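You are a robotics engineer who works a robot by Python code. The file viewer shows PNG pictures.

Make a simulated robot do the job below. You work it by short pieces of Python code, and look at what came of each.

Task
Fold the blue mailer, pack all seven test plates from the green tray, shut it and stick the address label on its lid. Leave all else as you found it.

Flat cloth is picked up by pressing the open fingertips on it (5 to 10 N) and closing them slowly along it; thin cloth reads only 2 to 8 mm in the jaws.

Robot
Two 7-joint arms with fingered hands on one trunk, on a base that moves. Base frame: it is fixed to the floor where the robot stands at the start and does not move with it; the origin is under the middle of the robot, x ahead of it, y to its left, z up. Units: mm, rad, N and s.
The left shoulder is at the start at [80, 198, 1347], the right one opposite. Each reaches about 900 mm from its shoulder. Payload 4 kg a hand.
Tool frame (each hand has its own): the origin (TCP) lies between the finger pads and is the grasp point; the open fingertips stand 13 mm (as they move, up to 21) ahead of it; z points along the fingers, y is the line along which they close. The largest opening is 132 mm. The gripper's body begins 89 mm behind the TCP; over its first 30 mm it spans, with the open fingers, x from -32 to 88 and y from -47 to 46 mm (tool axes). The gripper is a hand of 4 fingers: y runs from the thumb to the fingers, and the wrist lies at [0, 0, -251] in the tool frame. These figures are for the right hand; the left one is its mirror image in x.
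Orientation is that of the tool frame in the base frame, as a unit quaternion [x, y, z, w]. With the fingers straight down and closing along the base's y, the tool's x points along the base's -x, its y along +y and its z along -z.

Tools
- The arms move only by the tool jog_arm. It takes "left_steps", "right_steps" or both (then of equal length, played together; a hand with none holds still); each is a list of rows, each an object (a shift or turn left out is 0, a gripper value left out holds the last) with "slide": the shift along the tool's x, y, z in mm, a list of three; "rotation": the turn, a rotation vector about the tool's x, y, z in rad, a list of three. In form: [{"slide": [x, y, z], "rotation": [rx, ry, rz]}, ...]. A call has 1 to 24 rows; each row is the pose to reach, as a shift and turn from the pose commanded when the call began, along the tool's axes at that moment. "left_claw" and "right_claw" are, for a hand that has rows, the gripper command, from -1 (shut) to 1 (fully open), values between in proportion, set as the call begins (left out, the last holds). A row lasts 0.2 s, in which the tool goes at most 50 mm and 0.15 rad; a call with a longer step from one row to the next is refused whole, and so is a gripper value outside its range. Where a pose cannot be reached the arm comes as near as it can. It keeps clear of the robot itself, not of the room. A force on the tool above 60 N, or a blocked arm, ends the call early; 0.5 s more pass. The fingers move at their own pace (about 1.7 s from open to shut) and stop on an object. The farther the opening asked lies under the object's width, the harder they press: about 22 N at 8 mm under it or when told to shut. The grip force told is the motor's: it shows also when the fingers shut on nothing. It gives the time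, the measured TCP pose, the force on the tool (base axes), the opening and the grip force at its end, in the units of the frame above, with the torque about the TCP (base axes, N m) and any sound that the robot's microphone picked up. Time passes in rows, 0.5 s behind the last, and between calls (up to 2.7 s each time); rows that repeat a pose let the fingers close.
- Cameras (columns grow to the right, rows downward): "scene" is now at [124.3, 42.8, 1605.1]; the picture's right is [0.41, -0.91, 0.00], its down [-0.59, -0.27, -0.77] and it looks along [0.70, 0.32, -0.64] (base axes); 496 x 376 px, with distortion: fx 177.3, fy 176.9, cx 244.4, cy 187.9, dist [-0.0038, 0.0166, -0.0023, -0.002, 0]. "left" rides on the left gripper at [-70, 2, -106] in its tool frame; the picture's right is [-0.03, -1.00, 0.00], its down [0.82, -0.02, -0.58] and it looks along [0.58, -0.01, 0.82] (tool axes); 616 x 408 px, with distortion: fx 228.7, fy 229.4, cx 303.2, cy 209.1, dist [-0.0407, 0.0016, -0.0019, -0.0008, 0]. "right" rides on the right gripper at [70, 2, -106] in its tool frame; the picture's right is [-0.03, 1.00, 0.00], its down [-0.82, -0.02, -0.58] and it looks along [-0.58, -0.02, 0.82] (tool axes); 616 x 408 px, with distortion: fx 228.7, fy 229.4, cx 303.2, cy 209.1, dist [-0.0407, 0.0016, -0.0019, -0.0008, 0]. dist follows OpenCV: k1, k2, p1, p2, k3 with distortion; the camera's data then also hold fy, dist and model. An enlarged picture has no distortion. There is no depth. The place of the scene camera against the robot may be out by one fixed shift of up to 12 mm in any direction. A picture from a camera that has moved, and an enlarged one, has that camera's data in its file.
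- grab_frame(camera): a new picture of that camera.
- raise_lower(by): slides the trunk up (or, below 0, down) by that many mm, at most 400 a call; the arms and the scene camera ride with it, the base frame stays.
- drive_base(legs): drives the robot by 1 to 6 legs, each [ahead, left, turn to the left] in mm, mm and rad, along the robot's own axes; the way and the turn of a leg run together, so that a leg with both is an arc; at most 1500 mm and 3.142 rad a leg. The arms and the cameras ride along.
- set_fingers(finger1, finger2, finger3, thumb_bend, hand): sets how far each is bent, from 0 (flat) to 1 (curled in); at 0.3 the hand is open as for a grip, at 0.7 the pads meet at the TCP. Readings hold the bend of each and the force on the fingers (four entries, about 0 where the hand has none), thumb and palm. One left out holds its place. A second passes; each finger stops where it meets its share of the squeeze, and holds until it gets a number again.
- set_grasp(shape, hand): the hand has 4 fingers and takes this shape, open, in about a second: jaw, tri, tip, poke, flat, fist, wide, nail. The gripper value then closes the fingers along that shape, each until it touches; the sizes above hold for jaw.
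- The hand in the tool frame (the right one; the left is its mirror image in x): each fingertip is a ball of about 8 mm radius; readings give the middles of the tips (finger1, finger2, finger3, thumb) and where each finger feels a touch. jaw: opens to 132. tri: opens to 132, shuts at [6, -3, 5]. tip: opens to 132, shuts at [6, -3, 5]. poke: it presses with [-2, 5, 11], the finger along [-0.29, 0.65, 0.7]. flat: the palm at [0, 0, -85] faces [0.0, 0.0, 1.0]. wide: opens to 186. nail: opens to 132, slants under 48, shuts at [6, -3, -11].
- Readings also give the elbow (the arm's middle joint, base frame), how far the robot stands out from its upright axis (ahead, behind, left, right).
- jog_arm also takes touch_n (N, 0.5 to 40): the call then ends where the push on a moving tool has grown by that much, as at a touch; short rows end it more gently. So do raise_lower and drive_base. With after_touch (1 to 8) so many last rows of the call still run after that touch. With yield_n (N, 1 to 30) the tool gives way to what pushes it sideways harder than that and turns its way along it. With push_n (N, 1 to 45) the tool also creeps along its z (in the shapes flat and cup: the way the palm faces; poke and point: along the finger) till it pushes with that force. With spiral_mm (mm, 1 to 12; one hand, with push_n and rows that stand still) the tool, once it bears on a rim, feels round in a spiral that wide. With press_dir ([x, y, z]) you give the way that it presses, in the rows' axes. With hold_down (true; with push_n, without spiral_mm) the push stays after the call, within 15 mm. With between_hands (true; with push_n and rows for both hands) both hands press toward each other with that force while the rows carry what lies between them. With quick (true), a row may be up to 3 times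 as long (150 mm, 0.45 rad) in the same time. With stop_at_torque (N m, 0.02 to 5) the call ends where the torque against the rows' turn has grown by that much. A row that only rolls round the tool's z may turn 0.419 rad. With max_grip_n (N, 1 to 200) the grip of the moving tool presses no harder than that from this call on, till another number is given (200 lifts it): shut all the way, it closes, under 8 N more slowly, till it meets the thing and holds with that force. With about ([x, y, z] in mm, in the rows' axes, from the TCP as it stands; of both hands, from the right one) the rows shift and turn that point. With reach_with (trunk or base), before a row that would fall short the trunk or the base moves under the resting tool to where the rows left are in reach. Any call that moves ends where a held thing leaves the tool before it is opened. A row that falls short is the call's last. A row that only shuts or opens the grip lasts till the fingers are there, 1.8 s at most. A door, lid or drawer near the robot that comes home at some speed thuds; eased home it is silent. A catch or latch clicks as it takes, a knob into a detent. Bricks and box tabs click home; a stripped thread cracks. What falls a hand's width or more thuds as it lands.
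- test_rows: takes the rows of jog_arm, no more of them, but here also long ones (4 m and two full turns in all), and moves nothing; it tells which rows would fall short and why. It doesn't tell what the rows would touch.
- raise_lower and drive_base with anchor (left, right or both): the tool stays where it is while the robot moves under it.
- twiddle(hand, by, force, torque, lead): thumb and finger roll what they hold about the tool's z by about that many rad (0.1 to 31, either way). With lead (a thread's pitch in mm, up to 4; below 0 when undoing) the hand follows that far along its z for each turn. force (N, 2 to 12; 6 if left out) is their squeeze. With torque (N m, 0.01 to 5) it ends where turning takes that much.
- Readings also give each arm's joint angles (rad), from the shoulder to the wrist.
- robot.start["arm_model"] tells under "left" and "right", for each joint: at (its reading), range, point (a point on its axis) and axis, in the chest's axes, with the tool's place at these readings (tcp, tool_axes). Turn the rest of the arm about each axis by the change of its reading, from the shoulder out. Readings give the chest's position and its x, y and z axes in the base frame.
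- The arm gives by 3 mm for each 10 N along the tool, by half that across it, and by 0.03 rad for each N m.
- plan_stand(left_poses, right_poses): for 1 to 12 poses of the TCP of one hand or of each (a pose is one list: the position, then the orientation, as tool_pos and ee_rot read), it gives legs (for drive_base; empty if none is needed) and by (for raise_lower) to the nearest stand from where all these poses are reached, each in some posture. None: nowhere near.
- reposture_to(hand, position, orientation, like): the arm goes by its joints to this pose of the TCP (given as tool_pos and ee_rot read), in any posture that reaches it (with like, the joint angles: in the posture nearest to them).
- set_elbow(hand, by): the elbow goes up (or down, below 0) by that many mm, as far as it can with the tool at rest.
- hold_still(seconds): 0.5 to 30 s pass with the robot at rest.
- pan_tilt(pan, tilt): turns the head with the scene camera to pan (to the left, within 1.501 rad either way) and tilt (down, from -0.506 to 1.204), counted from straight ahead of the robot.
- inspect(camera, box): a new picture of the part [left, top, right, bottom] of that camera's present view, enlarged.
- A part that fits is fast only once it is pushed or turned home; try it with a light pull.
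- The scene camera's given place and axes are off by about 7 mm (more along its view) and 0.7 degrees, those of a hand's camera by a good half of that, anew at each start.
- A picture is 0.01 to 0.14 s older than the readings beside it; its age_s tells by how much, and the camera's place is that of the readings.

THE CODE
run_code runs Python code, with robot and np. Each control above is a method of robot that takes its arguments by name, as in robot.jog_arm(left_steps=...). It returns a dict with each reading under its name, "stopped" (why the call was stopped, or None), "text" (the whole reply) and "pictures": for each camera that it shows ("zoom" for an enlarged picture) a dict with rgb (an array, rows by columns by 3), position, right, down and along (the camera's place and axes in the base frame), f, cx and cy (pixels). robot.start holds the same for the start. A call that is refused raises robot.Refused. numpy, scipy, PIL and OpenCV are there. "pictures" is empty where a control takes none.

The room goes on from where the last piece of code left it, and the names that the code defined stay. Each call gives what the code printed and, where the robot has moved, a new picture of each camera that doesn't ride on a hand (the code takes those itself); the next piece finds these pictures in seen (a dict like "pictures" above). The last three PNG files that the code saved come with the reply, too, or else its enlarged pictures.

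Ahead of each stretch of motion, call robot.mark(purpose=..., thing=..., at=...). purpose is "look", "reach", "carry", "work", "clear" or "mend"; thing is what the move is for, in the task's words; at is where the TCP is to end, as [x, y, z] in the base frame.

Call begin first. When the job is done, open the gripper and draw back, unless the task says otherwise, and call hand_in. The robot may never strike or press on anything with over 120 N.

Request:
begin()

```text
The code runs in /workdir/runs/start0.
time: 0.0
left_tool_pos: [388.6, 388.9, 987.2]
left_ee_rot: [0.001, 1.0, 0.0, -0.001]
left_force: [-0.1, 0.5, 0.2]
left_moment: [0.04, -0.02, 0.01]
left_opening: 131.9
left_gripper_force: 0.1
left_shape: jaw
left_bend: [0.3, 0.3, 0.3, 0.3]
left_finger forces: [0.1, 0.0, 0.0, 0.0, 0.0, 0.0]
left_fingertips: [[-17.5, 74.2, 4.6], [18.2, 74.1, 5.2], [17.7, -74.2, 5.2], [-17.8, -73.5, 4.9]]
left_joint angles: [0.559, -0.607, 1.628, 0.955, 1.061, -2.599, 2.073]
left_elbow: [138.6, 232.0, 1153.2]
right_tool_pos: [458.8, 4.7, 1051.8]
right_ee_rot: [0.001, 1.0, -0.001, 0.0]
right_force: [-0.4, -0.2, -0.1]
right_moment: [0.0, 0.0, 0.03]
right_opening: 131.8
right_gripper_force: 0.0
right_shape: jaw
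right_bend: [0.3, 0.3, 0.3, 0.3]
right_finger forces: [0.0, 0.0, 0.1, 0.1, 0.0, 0.0]
right_fingertips: [[17.5, 74.1, 5.4], [-18.0, 73.8, 5.1], [-17.9, -74.5, 5.1], [17.4, -74.3, 5.3]]
right_joint angles: [-0.494, -0.175, 1.597, 0.639, 1.847, 2.861, 0.77]
right_elbow: [208.2, -132.2, 1194.6]
trunk travel left (down, up): [-756.0, 84.0]
robot x, y, heading: [-2.3, 1.6, 0.002]
stands out: [520.0, 275.0, 473.0, 288.0]
chest position: [2.2, -0.4, 1346.8]
chest axes: [[1.0, 0.0, -0.0017], [0.0, 1.0, -0.0009], [0.0017, 0.0009, 1.0]]
head pan, tilt: [0.424, 0.698]
at 0 s; pictures: scene
```

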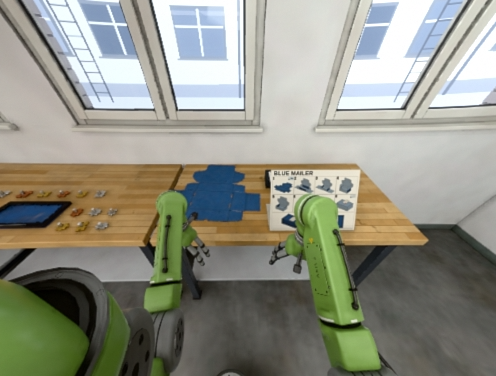

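```python
import numpy as np, cv2
from PIL import Image
print(robot.start.keys())
print(robot.start['text'][:300])
s=robot.start['pictures']['scene']
print({k:v for k,v in s.items() if k!='rgb'})
a=robot.inspect(camera='scene',box=[262,160,372,240]); print(a['text'])
Image.fromarray(a['pictures']['zoom']['rgb']).save('a.png')
a=robot.inspect(camera='scene',box=[160,150,280,240])
Image.fromarray(a['pictures']['zoom']['rgb']).save('b.png')
a=robot.inspect(camera='scene',box=[0,150,160,260])
Image.fromarray(a['pictures']['zoom']['rgb']).save('c.png')
print(a['pictures']['zoom']['rgb'].shape)
```

```text
dict_keys(['stopped', 'text', 'time', 'left_tool_pos', 'left_ee_rot', 'left_force', 'left_moment', 'left_opening', 'left_gripper_force', 'left_shape', 'left_bend', 'left_finger forces', 'left_fingertips', 'left_joint angles', 'left_elbow', 'right_tool_pos', 'right_ee_rot', 'right_force', 'right_moment', 'right_opening', 'right_gripper_force', 'right_shape', 'right_bend', 'right_finger forces', 'right_fingertips', 'right_joint angles', 'right_elbow', 'trunk travel left (down, up)', 'robot x, y, heading', 'stands out', 'chest position', 'chest axes', 'head pan, tilt', 'pictures', 'arm_model'])
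time: 0.0
left_tool_pos: [388.6, 388.9, 987.2]
left_ee_rot: [0.001, 1.0, 0.0, -0.001]
left_force: [-0.1, 0.5, 0.2]
left_moment: [0.04, -0.02, 0.01]
left_opening: 131.9
left_gripper_force: 0.1
left_shape: jaw
left_bend: [0.3, 0.3, 0.3, 0.3]
left_finger forces: [0.1, 0.0, 0.0, 0.0, 0.0, 0.0]
left_fing
{'position': array([ 124.3,   42.8, 1605.1]), 'right': array([ 4.117e-01, -9.113e-01,  1.000e-04]), 'down': array([-0.5867, -0.2652, -0.7651]), 'along': array([ 0.6973,  0.315 , -0.6439]), 'f': 177.3, 'cx': 244.4, 'cy': 187.9, 'fy': 176.9, 'dist': array([-0.0038,  0.0166, -0.0023, -0.002 ,  0.    ]), 'model': 'radial', 'age_s': 0.039}
4.50 times; it has an f, cx and cy of its own
(375, 496, 3)
at 0 s; pictures: a.png, b.png, c.png
```

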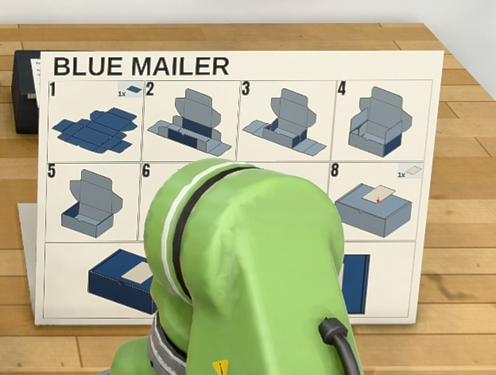

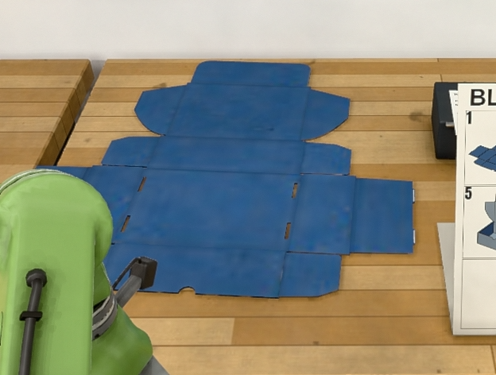

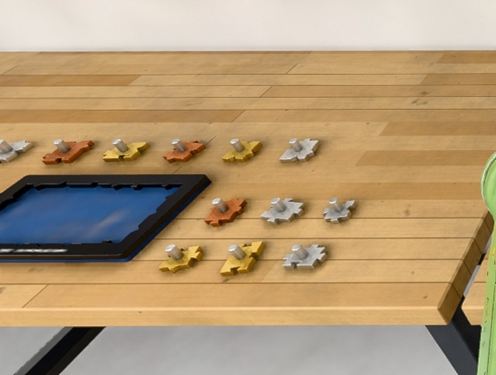

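```python
def save(p,name): Image.fromarray(p['rgb']).save(name)
def zoom(cam,box,name=None):
    a=robot.inspect(camera=cam,box=box); p=a['pictures']['zoom']
    if name: save(p,name)
    return p
ims=[zoom('scene',b)['rgb'] for b in ([270,174,316,209],[312,174,358,209])]
Image.fromarray(np.hstack([cv2.resize(i,(744,564),interpolation=cv2.INTER_CUBIC) for i in ims])).save('a.png')
l=robot.grab_frame(camera='left'); r=robot.grab_frame(camera='right')
print(l['pictures'].keys())
save(l['pictures']['left'],'b.png'); save(r['pictures']['right'],'c.png')
print(robot.start['arm_model'])
```

```text
dict_keys(['left'])
{'left': {'at': [0.55781, -0.60807, 1.62804, 0.95487, 1.06186, -2.59827, 2.07415], 'range': [[-1.8675, 1.8675], [-1.15192, 2.16421], [-0.45379, 1.65806], [0.03491, 2.56563], [-2.86234, 2.86234], [-2.86234, 2.86234], [-3.00197, 3.00197]], 'point': [[77.6, 196.2, 100.5], [77.8, 196.3, 0.4], [-3.4, 145.7, -137.6], [134.1, 231.5, -194.5], [222.3, 286.5, -189.0], [384.0, 387.4, -107.0], [384.2, 387.6, -177.0]], 'axis': [[-0.0017, -0.0009, 1.0], [0.5294, -0.8484, 0.0001], [0.5294, -0.8484, 0.0001], [0.5294, -0.8484, 0.0001], [-0.7794, -0.4863, -0.395], [-0.4199, -0.7593, 0.4972], [-0.0028, -0.0024, 1.0]], 'slides': [False, False, False, False, False, False, False], 'tcp': [384.7, 388.0, -358.4], 'tool_axes': [[-1.0, 0.0012, -0.0028], [0.0012, 1.0, 0.0024], [0.0028, 0.0024, -1.0]]}, 'right': {'at': [-0.49358, -0.17523, 1.59785, 0.63862, 1.84603, 2.86077, 0.76899], 'range': [[-1.8675, 1.8675], [-1.15192, 2.16421], [-0.45379, 1.65806], [0.03491, 2.56563], [-2.86234, 2.86234], [-2.86234, 2.86234], [-3.00197, 3.00197]], 'point': [[77.6, -198.8, 100.1], [77.8, -198.7, 0.1], [52.2, -212.4, -165.3], [203.2, -131.2, -154.2], [294.0, -82.4, -139.8], [455.0, 4.2, -41.7], [455.2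, 4.3, -111.7]], 'axis': [[0.0017, 0.0009, -1.0], [0.4738, -0.8807, 0.0], [0.4738, -0.8807, 0.0], [0.4738, -0.8807, 0.0], [0.7761, 0.4175, 0.4726], [0.6236, 0.6026, -0.498], [0.0025, 0.001, -1.0]], 'slides': [False, False, False, False, False, False, False], 'tcp': [455.6, 4.5, -293.1], 'tool_axes': [[-1.0, 0.0001, -0.0025], [0.0001, 1.0, 0.001], [0.0025, 0.001, -1.0]]}}
at 0 s; pictures: a.png, b.png, c.png
```

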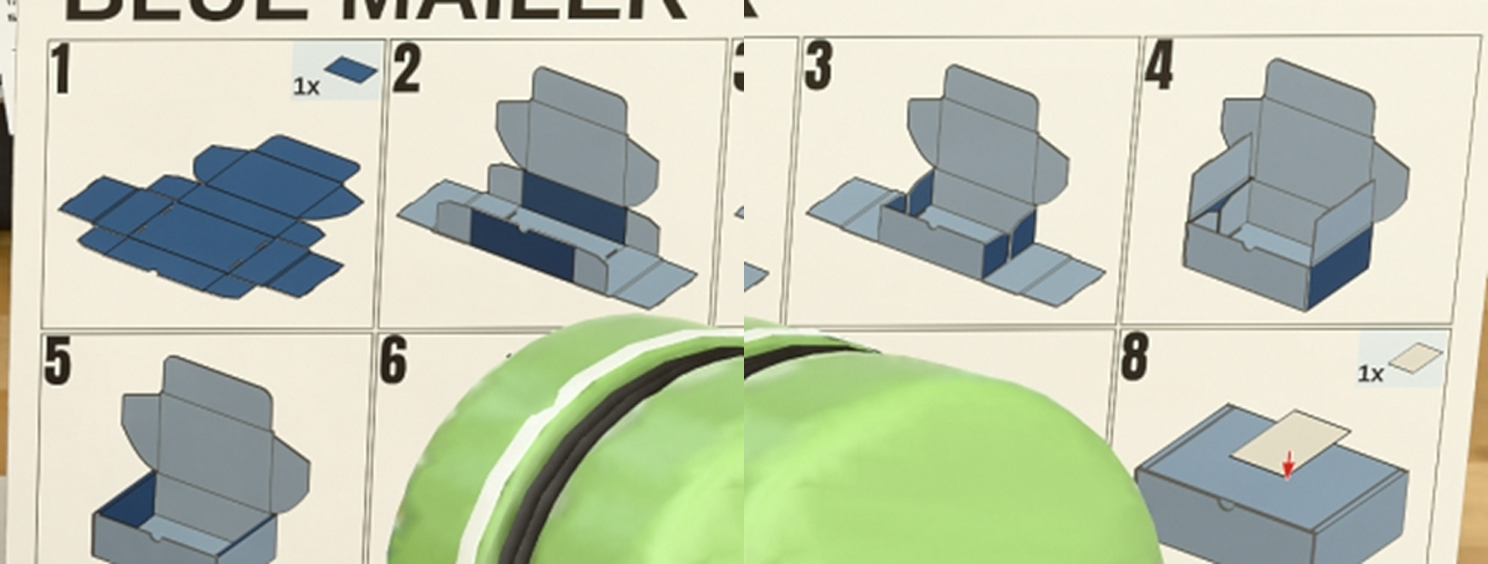

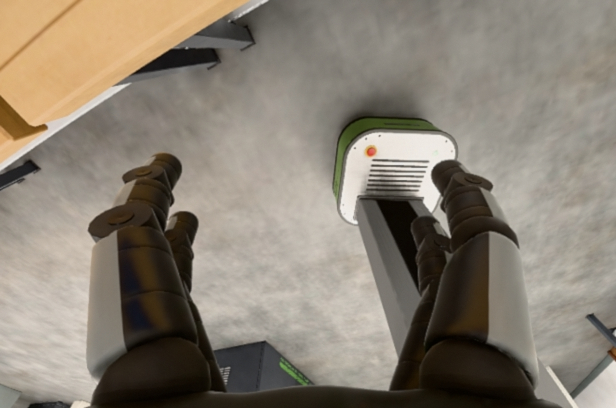

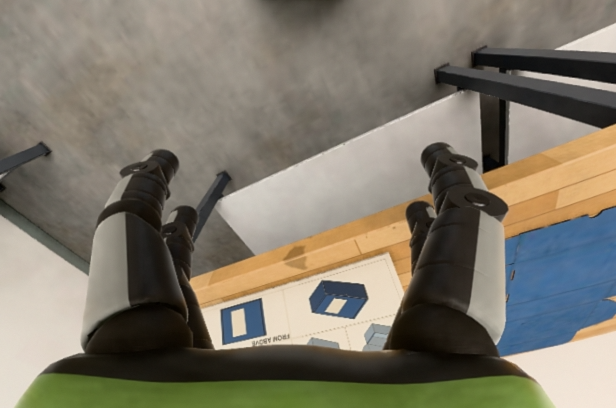

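```python
robot.mark(purpose="look",thing="green tray with the test plates",at=[388.6,388.9,987.2])
r=robot.pan_tilt(pan=1.3,tilt=0.6)
print(r['text'][:200]); print(r['pictures'].keys())
```

```text
time: 1.6
left_tool_pos: [388.8, 389.4, 987.3]
left_ee_rot: [0.001, 1.0, 0.0, -0.002]
left_force: [-0.3, -0.6, 0.2]
left_moment: [-0.01, 0.0, -0.04]
left_opening: 131.9
left_gripper_force: 0.0
left_sh
dict_keys([])
at 2 s; pictures: scene
```

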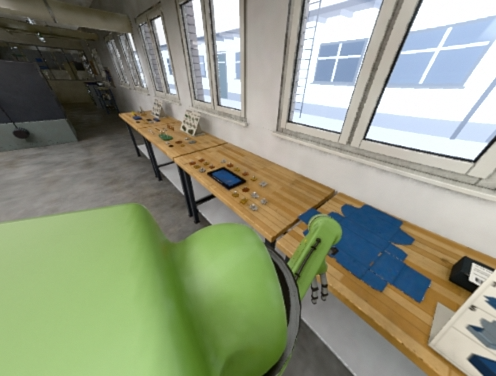

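```python
print({k:v for k,v in seen['scene'].items() if k!='rgb'})
p1=zoom('scene',[115,95,215,170],'a.png')
p2=zoom('scene',[185,145,285,220],'b.png')
p3=zoom('scene',[416,240,496,310],'c.png')
```

```text
{'position': array([  61. ,  102.6, 1615.3]), 'right': array([ 0.9632, -0.2687, -0.0014]), 'down': array([-0.153 , -0.5441, -0.8249]), 'along': array([ 0.2209,  0.7948, -0.5652]), 'f': 177.3, 'cx': 244.4, 'cy': 187.9, 'fy': 176.9, 'dist': array([-0.0038,  0.0166, -0.0023, -0.002 ,  0.    ]), 'model': 'radial', 'age_s': 0.046}
at 2 s; pictures: a.png, b.png, c.png
```

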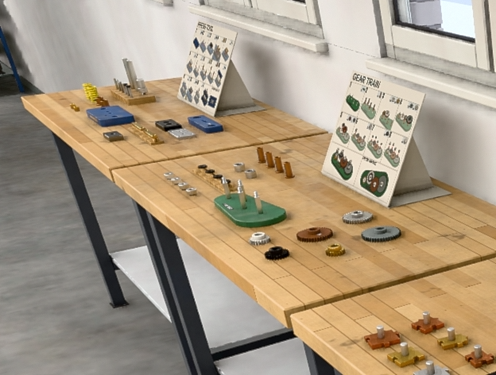

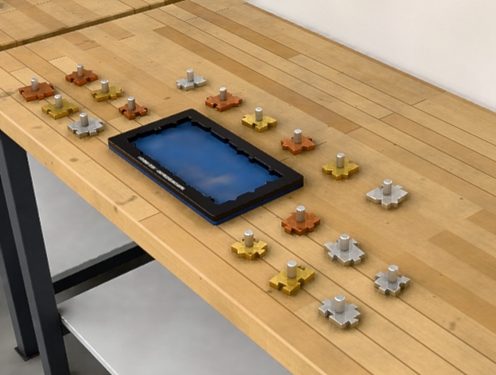

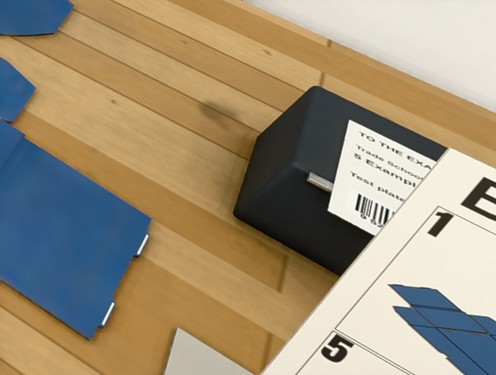

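```python
robot.mark(purpose="look",thing="green tray with the test plates",at=[388.6,388.9,987.2])
r=robot.pan_tilt(pan=-1.3,tilt=0.45)
```

```text
at 4 s; pictures: scene
```

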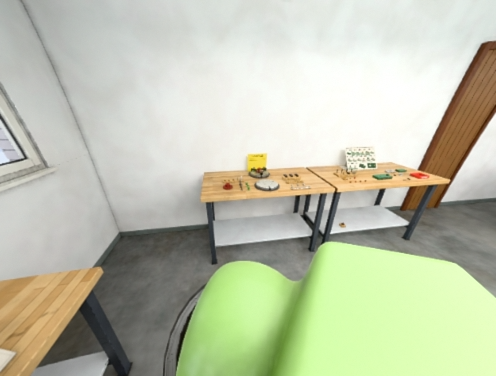

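```python
print({k:v for k,v in seen['scene'].items() if k!='rgb'})
p1=zoom('scene',[200,135,320,215],'a.png')
p2=zoom('scene',[320,135,450,230],'b.png')
```

```text
{'position': array([  62.3, -104.7, 1631.7]), 'right': array([-0.9633, -0.2685,  0.0018]), 'down': array([-0.118 ,  0.4172, -0.9011]), 'along': array([ 0.2412, -0.8683, -0.4335]), 'f': 177.3, 'cx': 244.4, 'cy': 187.9, 'fy': 176.9, 'dist': array([-0.0038,  0.0166, -0.0023, -0.002 ,  0.    ]), 'model': 'radial', 'age_s': 0.032}
at 4 s; pictures: a.png, b.png
```

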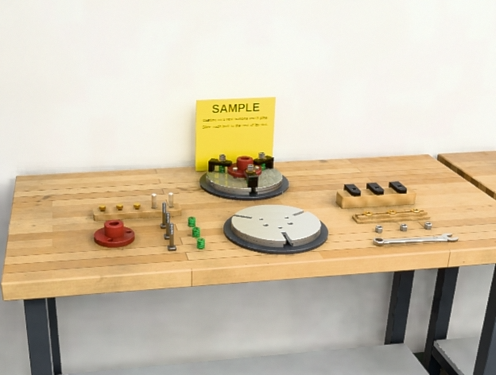

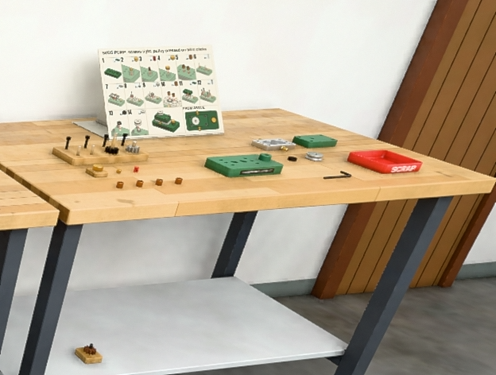

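```python
from scipy.spatial.transform import Rotation as Rot
def ray(p,u,v):
    fx=p['f']; fy=p.get('fy',p['f'])
    if 'dist' in p and p['dist'] is not None:
        K=np.array([[fx,0,p['cx']],[0,fy,p['cy']],[0,0,1.]])
        x,y=cv2.undistortPoints(np.array([[[u,v]]],float),K,np.array(p['dist'],float)).ravel()
    else:
        x=(u-p['cx'])/fx; y=(v-p['cy'])/fy
    d=x*np.array(p['right'])+y*np.array(p['down'])+np.array(p['along'])
    return np.array(p['position'],float), d/np.linalg.norm(d)
def onz(p,u,v,z):
    o,d=ray(p,u,v); return o+d*(z-o[2])/d[2]
def proj(p,P):
    P=np.atleast_2d(np.array(P,float))-np.array(p['position'])
    c=np.stack([P@np.array(p['right']),P@np.array(p['down']),P@np.array(p['along'])],1)
    x=c[:,0]/c[:,2]; y=c[:,1]/c[:,2]
    if 'dist' in p and p['dist'] is not None:
        k1,k2,p1,p2,k3=p['dist']; r2=x*x+y*y; s=1+k1*r2+k2*r2**2+k3*r2**3
        x,y=x*s+2*p1*x*y+p2*(r2+2*x*x), y*s+p1*(r2+2*y*y)+2*p2*x*y
    return np.stack([p['f']*x+p['cx'],p.get('fy',p['f'])*y+p['cy']],1)
def tri(obs):
    A=np.zeros((3,3)); b=np.zeros(3); rs=[]
    for p,u,v in obs:
        o,d=ray(p,u,v); M=np.eye(3)-np.outer(d,d); A+=M; b+=M@o; rs.append((o,d))
    X=np.linalg.solve(A,b)
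    return X,[round(float(np.linalg.norm(np.cross(X-o,d))),1) for o,d in rs]
robot.mark(purpose="look",thing="blue mailer",at=[388.6,388.9,987.2])
r=robot.pan_tilt(pan=0.424,tilt=0.7)
S0=zoom('scene',[175,155,275,230],'a.png')
R0=zoom('right',[470,170,616,380],'b.png')
R1=zoom('right',[180,220,420,370],'c.png')
for p in (S0,R0,R1): print({k:v for k,v in p.items() if k!='rgb'},p['rgb'].shape)
```

```text
{'position': array([ 124.3,   42.7, 1605. ]), 'right': array([ 4.118e-01, -9.113e-01,  1.000e-04]), 'down': array([-0.5873, -0.2655, -0.7646]), 'along': array([ 0.6968,  0.3148, -0.6445]), 'f': 879.4, 'cx': 343.4, 'cy': 164.2, 'age_s': 0.04} (375, 496, 3)
{'position': array([ 389. ,    9.5, 1159.3]), 'right': array([2.360e-02, 9.997e-01, 2.000e-04]), 'down': array([ 0.817 , -0.0194,  0.5763]), 'along': array([ 0.5762, -0.0134, -0.8172]), 'f': 397.8, 'cx': -13.1, 'cy': 72.2, 'age_s': 0.041} (411, 616, 3)
{'position': array([ 389. ,    9.5, 1159.3]), 'right': array([2.360e-02, 9.997e-01, 2.000e-04]), 'down': array([ 0.817 , -0.0194,  0.5763]), 'along': array([ 0.5762, -0.0134, -0.8172]), 'f': 566.3, 'cx': 315.7, 'cy': -14.6, 'age_s': 0.041} (411, 616, 3)
at 6 s; pictures: scene, a.png, b.png, c.png
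```

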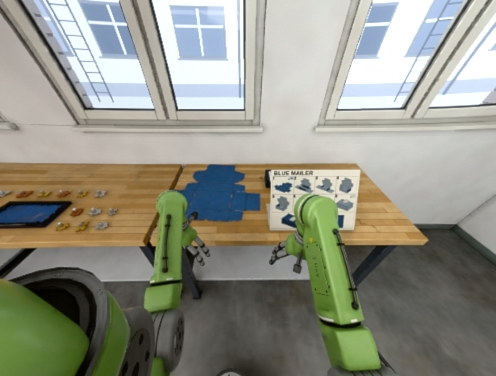

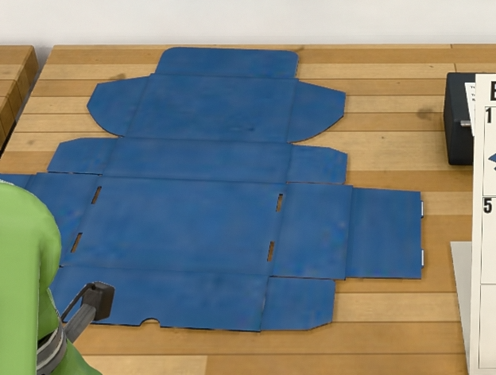

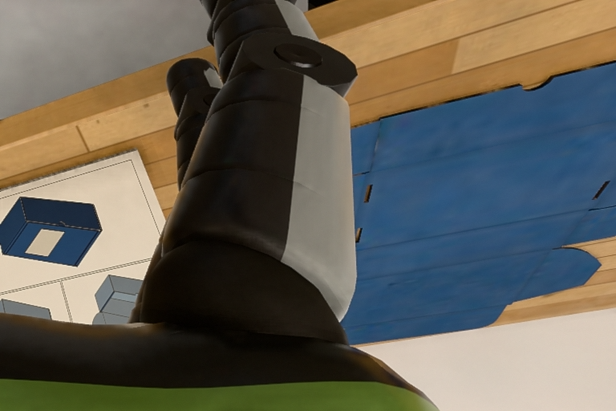

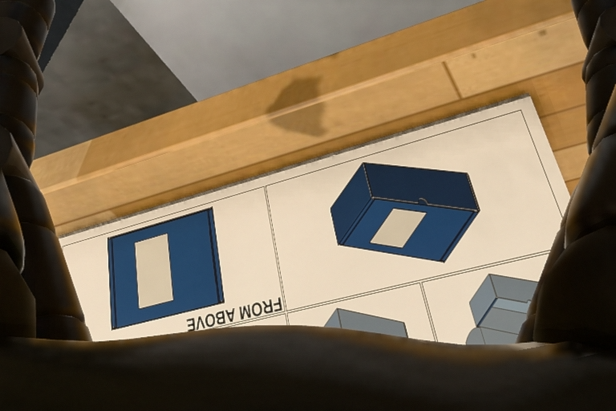

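```python
for n,a,b in [('rn',(271,251),(368,193)),('rf',(279,203),(358,236)),('ln',(76,242),(601,190)),('notch',(151,319),(538,88))]:
    print(n,tri([(S0,*a),(R0,*b)]))
```

```text
rn (array([735.59688373, 403.4043483 , 888.32434922]), [7.7, 7.7])
rf (array([809.46531387, 430.10656113, 890.55122429]), [8.7, 8.7])
ln (array([683.51346672, 605.93469261, 897.68227901]), [37.9, 37.9])
notch (array([599.15140114, 475.69714648, 885.69373939]), [8.6, 8.6])
at 6 s; pictures: none, as the robot has not moved
```

```python
def topview(p,z,c,ang,w,h,s=1.0,grid=50):
    # view centred on c (xy), 'up' direction at heading ang; w,h in mm; s px per mm
    f=np.array([np.cos(ang),np.sin(ang)]); l=np.array([-np.sin(ang),np.cos(ang)])
    W,H=int(w*s),int(h*s)
    uu,vv=np.meshgrid(np.arange(W),np.arange(H))
    a=(H/2-vv)/s; b=(W/2-uu)/s
    P=np.stack([c[0]+a*f[0]+b*l[0],c[1]+a*f[1]+b*l[1],np.full(a.shape,z,float)],-1).reshape(-1,3)
    q=proj(p,P).reshape(H,W,2).astype(np.float32)
    im=cv2.remap(p['rgb'],q[...,0],q[...,1],cv2.INTER_CUBIC)
    return im
print(tri([(S0,96,195),(R0,601,190)]))
Z=888
S1=zoom('scene',[150,150,290,255])
sc=seen['scene']
for n,(u,v) in dict(edgeL=(20,247),edgeM=(250,245),edgeR=(428,243),backR=(358,164),backM=(185,164),cardL=(270,230),cardR=(354,229)).items(): print(n,onz(sc,u,v,Z).round())
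Image.fromarray(topview(S1,Z,(800,500),0.424,900,750,1.3)).save('a.png')
```

```text
(array([736.20014852, 645.61685941, 886.13117419]), [9.6, 9.6])
edgeL [ 129. 1115.  888.]
edgeM [542. 203. 888.]
edgeR [ 886. -528.  888.]
backR [1500. -268.  888.]
backM [969. 910. 888.]
cardL [659. 146. 888.]
cardR [ 834. -230.  888.]
at 6 s; pictures: a.png
```

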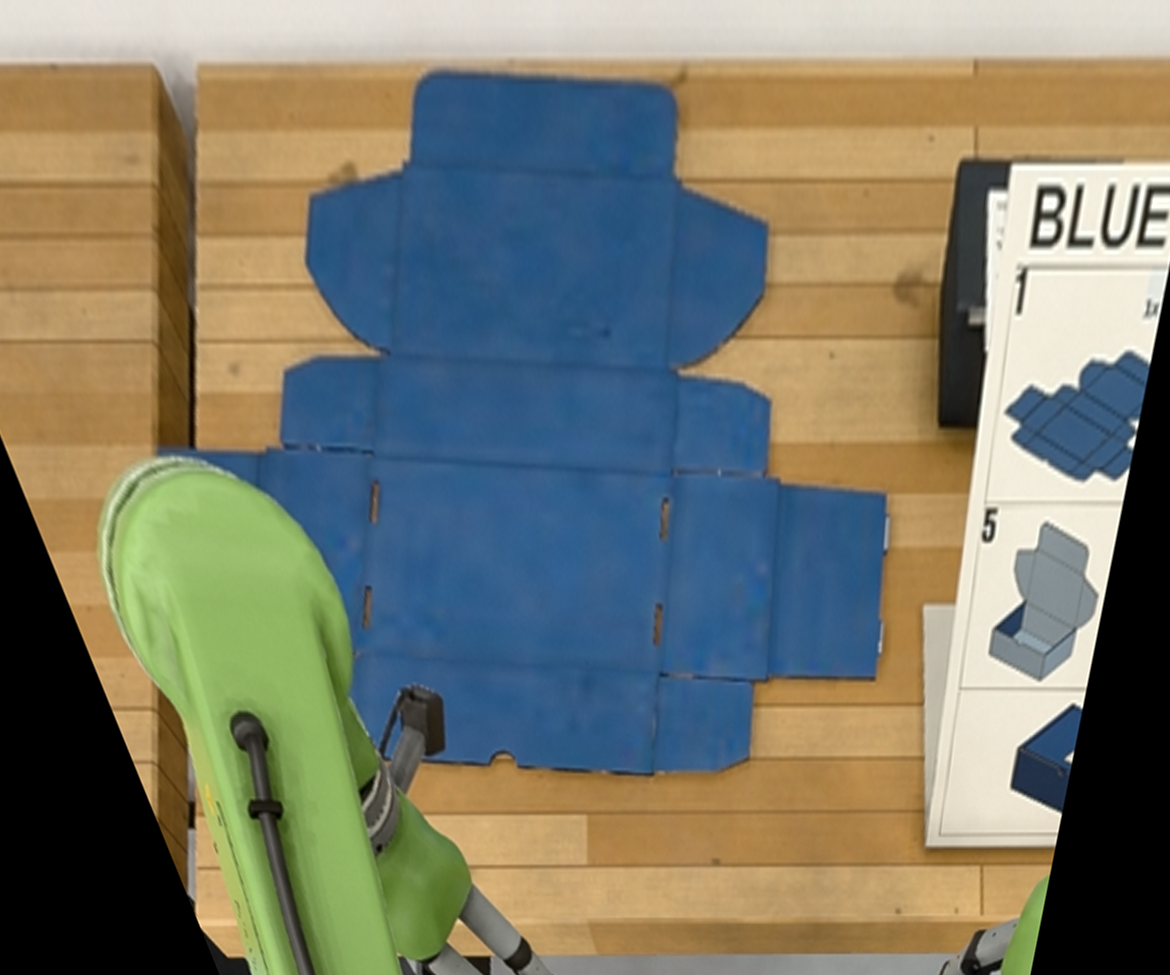

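```python
A=0.432; fb=np.array([np.cos(A),np.sin(A),0]); lb=np.array([-np.sin(A),np.cos(A),0])
def B(P): return np.array([P@fb,P@lb,P[2]]).round()
print('edge',B(onz(sc,250,245,Z)),B(onz(sc,20,247,Z)),B(onz(sc,428,243,Z)))
print('foot',B(onz(sc,197,298,0)))
for z in (150,200,250,300): print('shelf',z,B(onz(sc,250,279,z)))
L0=robot.grab_frame(camera='left')['pictures']['left']
for z in (200,300):
  for uv in [(345,120),(440,122),(395,117),(335,190),(457,150)]: print(z,uv,onz(L0,*uv,z).round())
zoom('scene',[130,230,400,376],'a.png')
zoom('left',[300,90,500,260],'b.png')
zoom('left',[180,320,340,408],'c.png')
```

```text
edge [578. -42. 888.] [584. 959. 888.] [ 584. -851.  888.]
foot [653. 364.   0.]
shelf 150 [734. -63. 150.]
shelf 200 [714. -61. 200.]
shelf 250 [693. -60. 250.]
shelf 300 [672. -58. 300.]
200 (345, 120) [237. 228. 200.]
200 (440, 122) [ 243. -139.  200.]
200 (395, 117) [255.  40. 200.]
200 (335, 190) [-67. 234. 200.]
200 (457, 150) [ 135. -252.  200.]
300 (345, 120) [262. 246. 300.]
300 (440, 122) [267. -80. 300.]
300 (395, 117) [277.  80. 300.]
300 (335, 190) [ -9. 252. 300.]
300 (457, 150) [ 172. -180.  300.]
at 6 s; pictures: a.png, b.png, c.png
```

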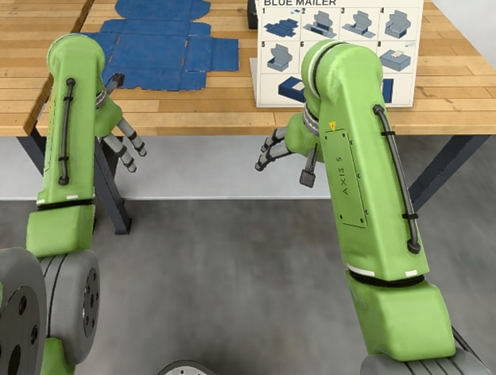

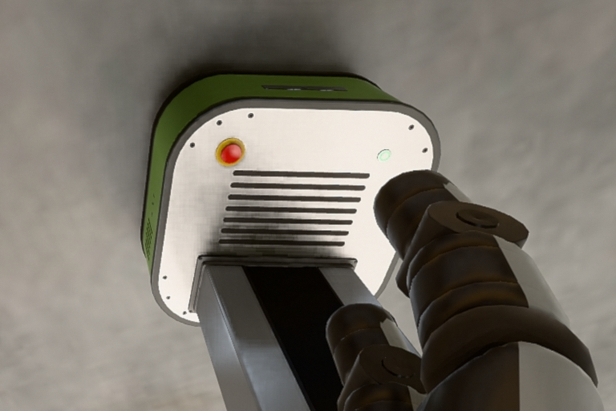

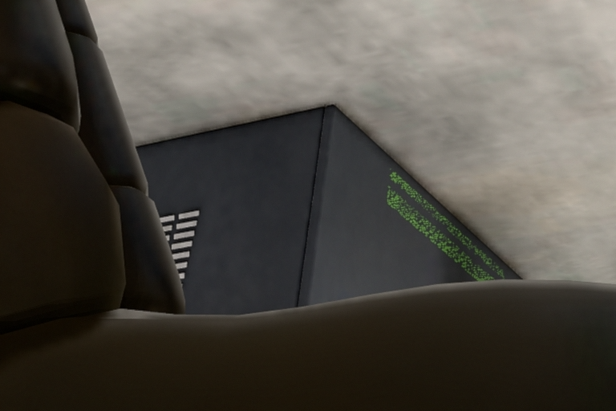

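```python
def leg_to(cur,goal):
    x,y,h=cur; X,Y,H=goal
    d=np.array([[np.cos(h),np.sin(h)],[-np.sin(h),np.cos(h)]])@np.array([X-x,Y-y]); th=(H-h+np.pi)%(2*np.pi)-np.pi
    if abs(th)<1e-4: return [float(d[0]),float(d[1]),0.]
    V=np.array([[np.sin(th),-(1-np.cos(th))],[1-np.cos(th),np.sin(th)]])/th
    a=np.linalg.solve(V,d); return [float(a[0]),float(a[1]),float(th)]
g=305*fb+174*lb
leg=leg_to(r['robot x, y, heading'],(g[0],g[1],A)); print(leg,g)
robot.mark(purpose="reach",thing="blue mailer",at=[float(g[0]+459*fb[0]),float(g[1]+459*fb[1]),1052])
r=robot.drive_base(legs=[leg]); print(r['stopped'],r['robot x, y, heading'])
r=robot.pan_tilt(pan=-0.15,tilt=0.9)
print(r['text'])
```

```text
[264.7922196189511, 234.81204423826696, 0.43000000000000016] [204.12801374 285.71446237   0.        ]
None [205.7, 282.4, 0.42]
time: 10.7
left_tool_pos: [398.1, 798.9, 987.4]
left_ee_rot: [-0.211, 0.977, 0.0, -0.001]
left_force: [-1.0, -0.2, -0.1]
left_moment: [0.02, -0.03, 0.01]
left_opening: 131.9
left_gripper_force: 0.0
left_shape: jaw
left_bend: [0.3, 0.3, 0.3, 0.3]
left_finger forces: [0.0, 0.0, 0.0, 0.2, 0.1, 0.0]
left_fingertips: [[-17.5, 74.2, 4.6], [18.2, 74.1, 5.2], [17.7, -74.2, 5.2], [-17.8, -73.5, 4.9]]
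left_joint angles: [0.559, -0.607, 1.63, 0.951, 1.063, -2.601, 2.075]
left_elbow: [233.1, 554.0, 1149.0]
right_tool_pos: [621.5, 479.4, 1052.6]
right_ee_rot: [-0.211, 0.978, -0.001, 0.0]
right_force: [0.6, -0.2, 0.7]
right_moment: [0.02, -0.01, 0.0]
right_opening: 131.8
right_gripper_force: 0.1
right_shape: jaw
right_bend: [0.3, 0.3, 0.3, 0.3]
right_finger forces: [0.0, 0.0, 0.0, 0.0, 0.1, 0.1]
right_fingertips: [[17.5, 74.1, 5.4], [-18.0, 73.8, 5.1], [-17.9, -74.5, 5.1], [17.4, -74.3, 5.3]]
right_joint angles: [-0.494, -0.175, 1.599, 0.635, 1.845, 2.862, 0.768]
right_elbow: [445.8, 250.6, 1192.5]
trunk travel left (down, up): [-756.0, 84.0]
robot x, y, heading: [205.7, 282.3, 0.42]
stands out: [521.0, 275.0, 473.0, 288.0]
chest position: [207.1, 286.9, 1347.7]
chest axes: [[0.9112, 0.412, -0.0018], [-0.412, 0.9112, -0.001], [0.0012, 0.0016, 1.0]]
head pan, tilt: [-0.148, 0.899]
at 11 s; pictures: scene
```

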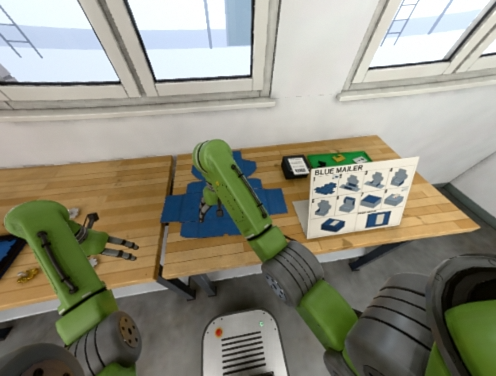

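```python
sc=seen['scene']
T0=zoom('scene',[278,135,378,195],'a.png')
ims=[zoom('scene',b)['rgb'] for b in ([305,185,365,240],[350,175,415,232])]
Image.fromarray(np.hstack([cv2.resize(i,(744,564),interpolation=cv2.INTER_CUBIC) for i in ims])).save('b.png')
R2=robot.grab_frame(camera='right')['pictures']['right']; save(R2,'c.png')
```

```text
at 11 s; pictures: a.png, b.png, c.png
```

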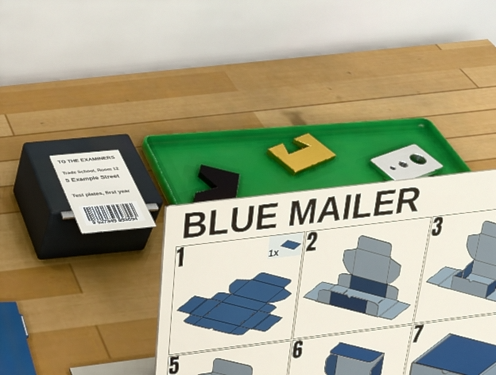

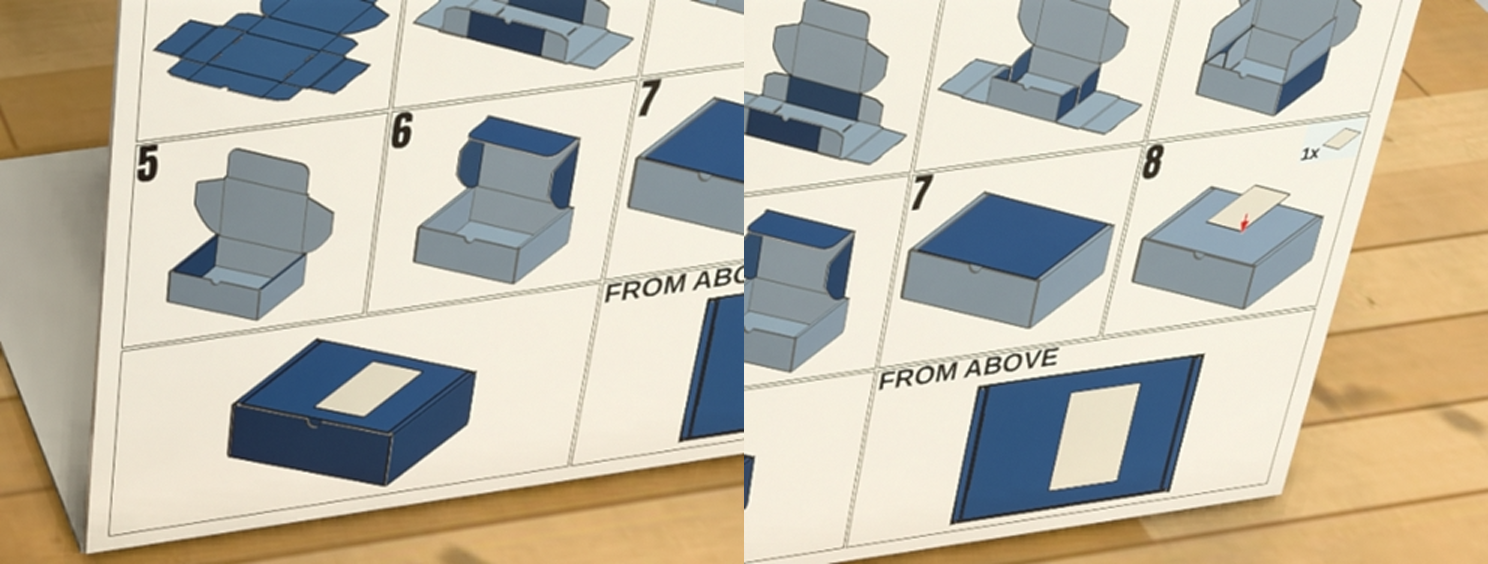

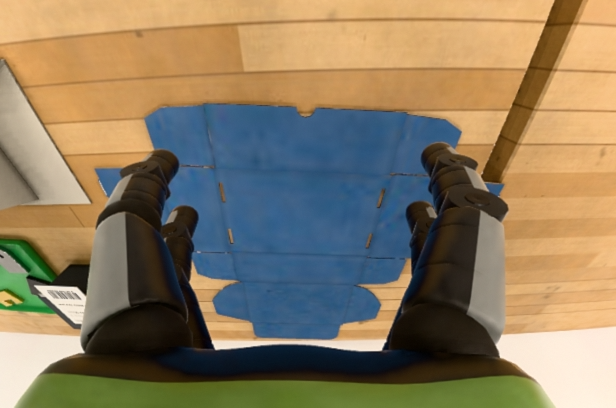

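```python
Z1=zoom('right',[130,85,320,210]); Z2=zoom('right',[300,85,490,210]); Z3=zoom('right',[180,200,420,350])
Z4=zoom('right',[80,140,230,240])
Image.fromarray(np.vstack([np.hstack([Z1['rgb'],Z2['rgb']]),np.hstack([Z3['rgb'],Z4['rgb']])])).save('a.png')
Z5=zoom('right',[270,90,350,140]); Z6=zoom('right',[440,150,520,210])
Z7=zoom('scene',[155,175,235,245]); Z8=zoom('scene',[225,170,305,240])
Image.fromarray(np.hstack([Z5['rgb'],Z6['rgb']])).save('b.png')
Image.fromarray(np.hstack([Z7['rgb'],Z8['rgb']])).save('c.png')
```

```text
at 11 s; pictures: a.png, b.png, c.png
```

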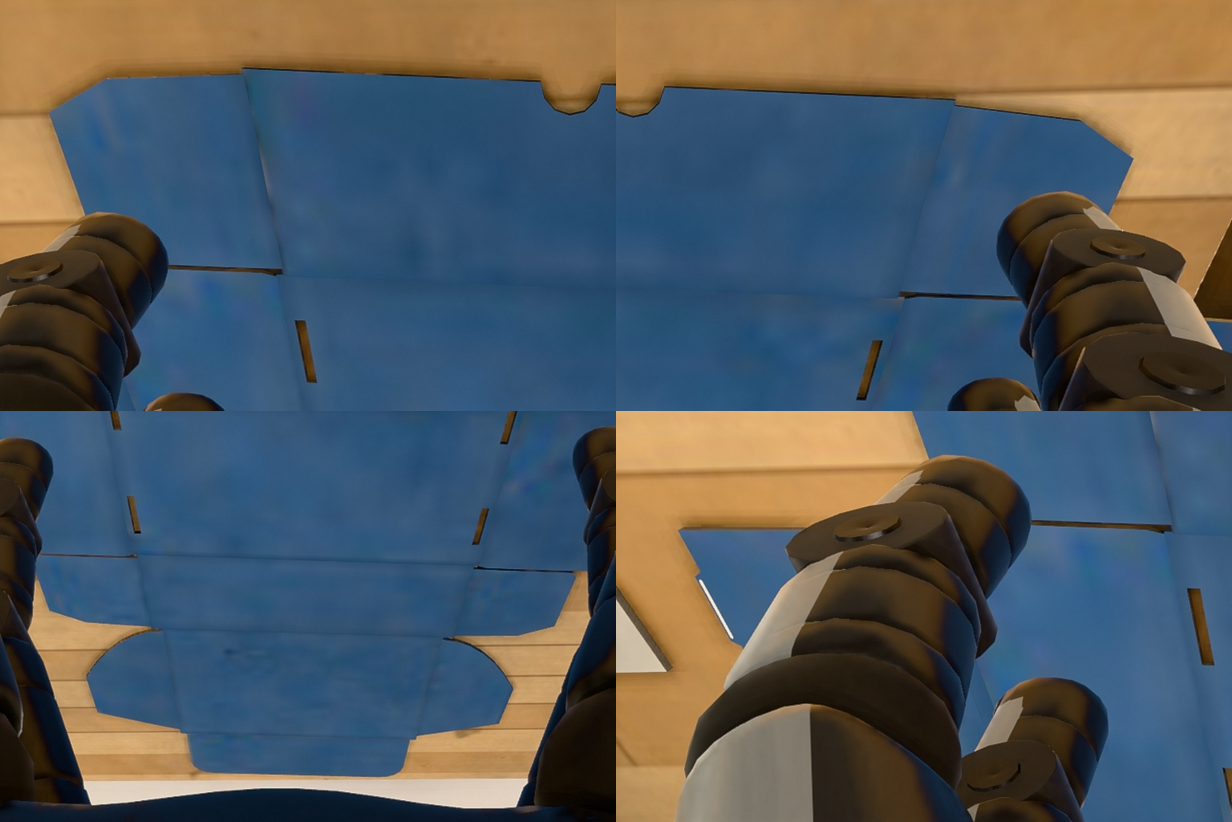

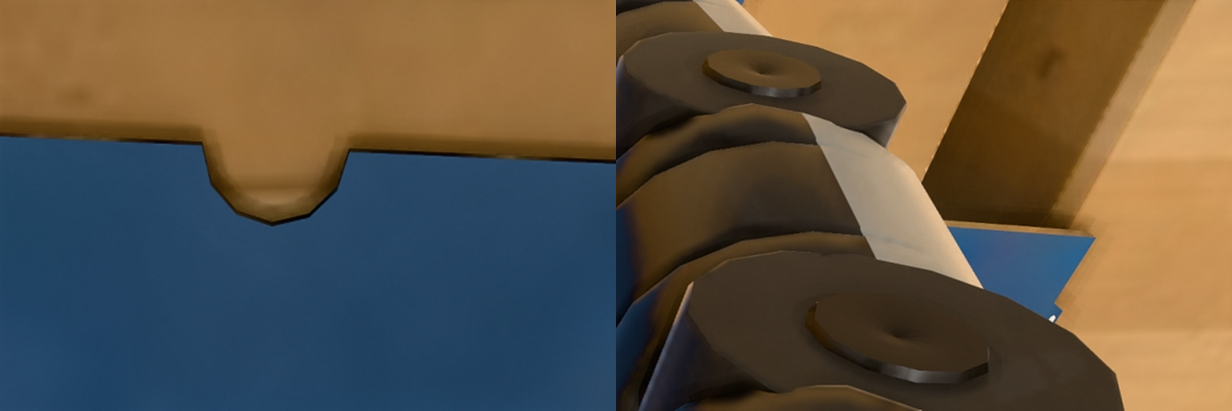

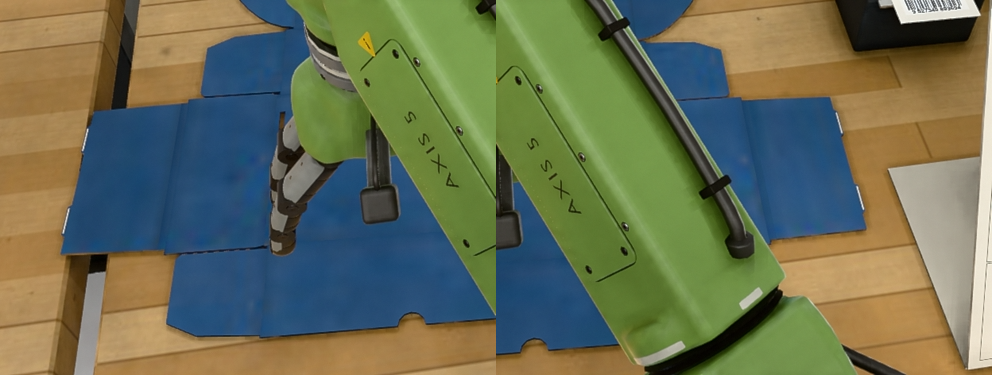

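```python
RB=np.array([fb,lb,[0,0,1.]])   # base -> bench
def bp(p):
    q=dict(p)
    for k in ('position','right','down','along'): q[k]=RB@np.array(p[k],float)
    return q
def zoomb(cam,box,name=None): return bp(zoom(cam,box,name))
def grabb(cam,name=None):
    p=robot.grab_frame(camera=cam)['pictures'][cam]
    if name: save(p,name)
    return bp(p)
def gridtop(p,z,c,w,h,s,step=50):
    im=topview(p,z,c,0,w,h,s).copy(); H,W=im.shape[:2]
    for x in np.arange(np.ceil((c[0]-h/2)/step)*step,c[0]+h/2,step):
        v=int(round(H/2-(x-c[0])*s)); cv2.line(im,(0,v),(14,v),(255,255,0),1); cv2.putText(im,str(int(x)),(16,v+4),0,0.4,(255,255,0),1)
        for y in np.arange(np.ceil((c[1]-w/2)/step)*step,c[1]+w/2,step):
            u=int(round(W/2-(y-c[1])*s)); cv2.drawMarker(im,(u,v),(255,255,0),cv2.MARKER_CROSS,5,1)
    for y in np.arange(np.ceil((c[1]-w/2)/step)*step,c[1]+w/2,step):
        u=int(round(W/2-(y-c[1])*s)); cv2.putText(im,str(int(y)),(u-12,12),0,0.4,(255,255,0),1)
    return im
Za=zoomb('right',[85,85,520,350])
Image.fromarray(gridtop(Za,888,(980,174),640,600,1.6)).save('a.png')
Image.fromarray(gridtop(bp(S1),888,(980,174),640,600,1.6)).save('b.png')
Sb=zoomb('scene',[155,140,300,245])
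Image.fromarray(gridtop(Sb,888,(980,174),640,600,1.6)).save('c.png')
```

```text
at 11 s; pictures: a.png, b.png, c.png
```

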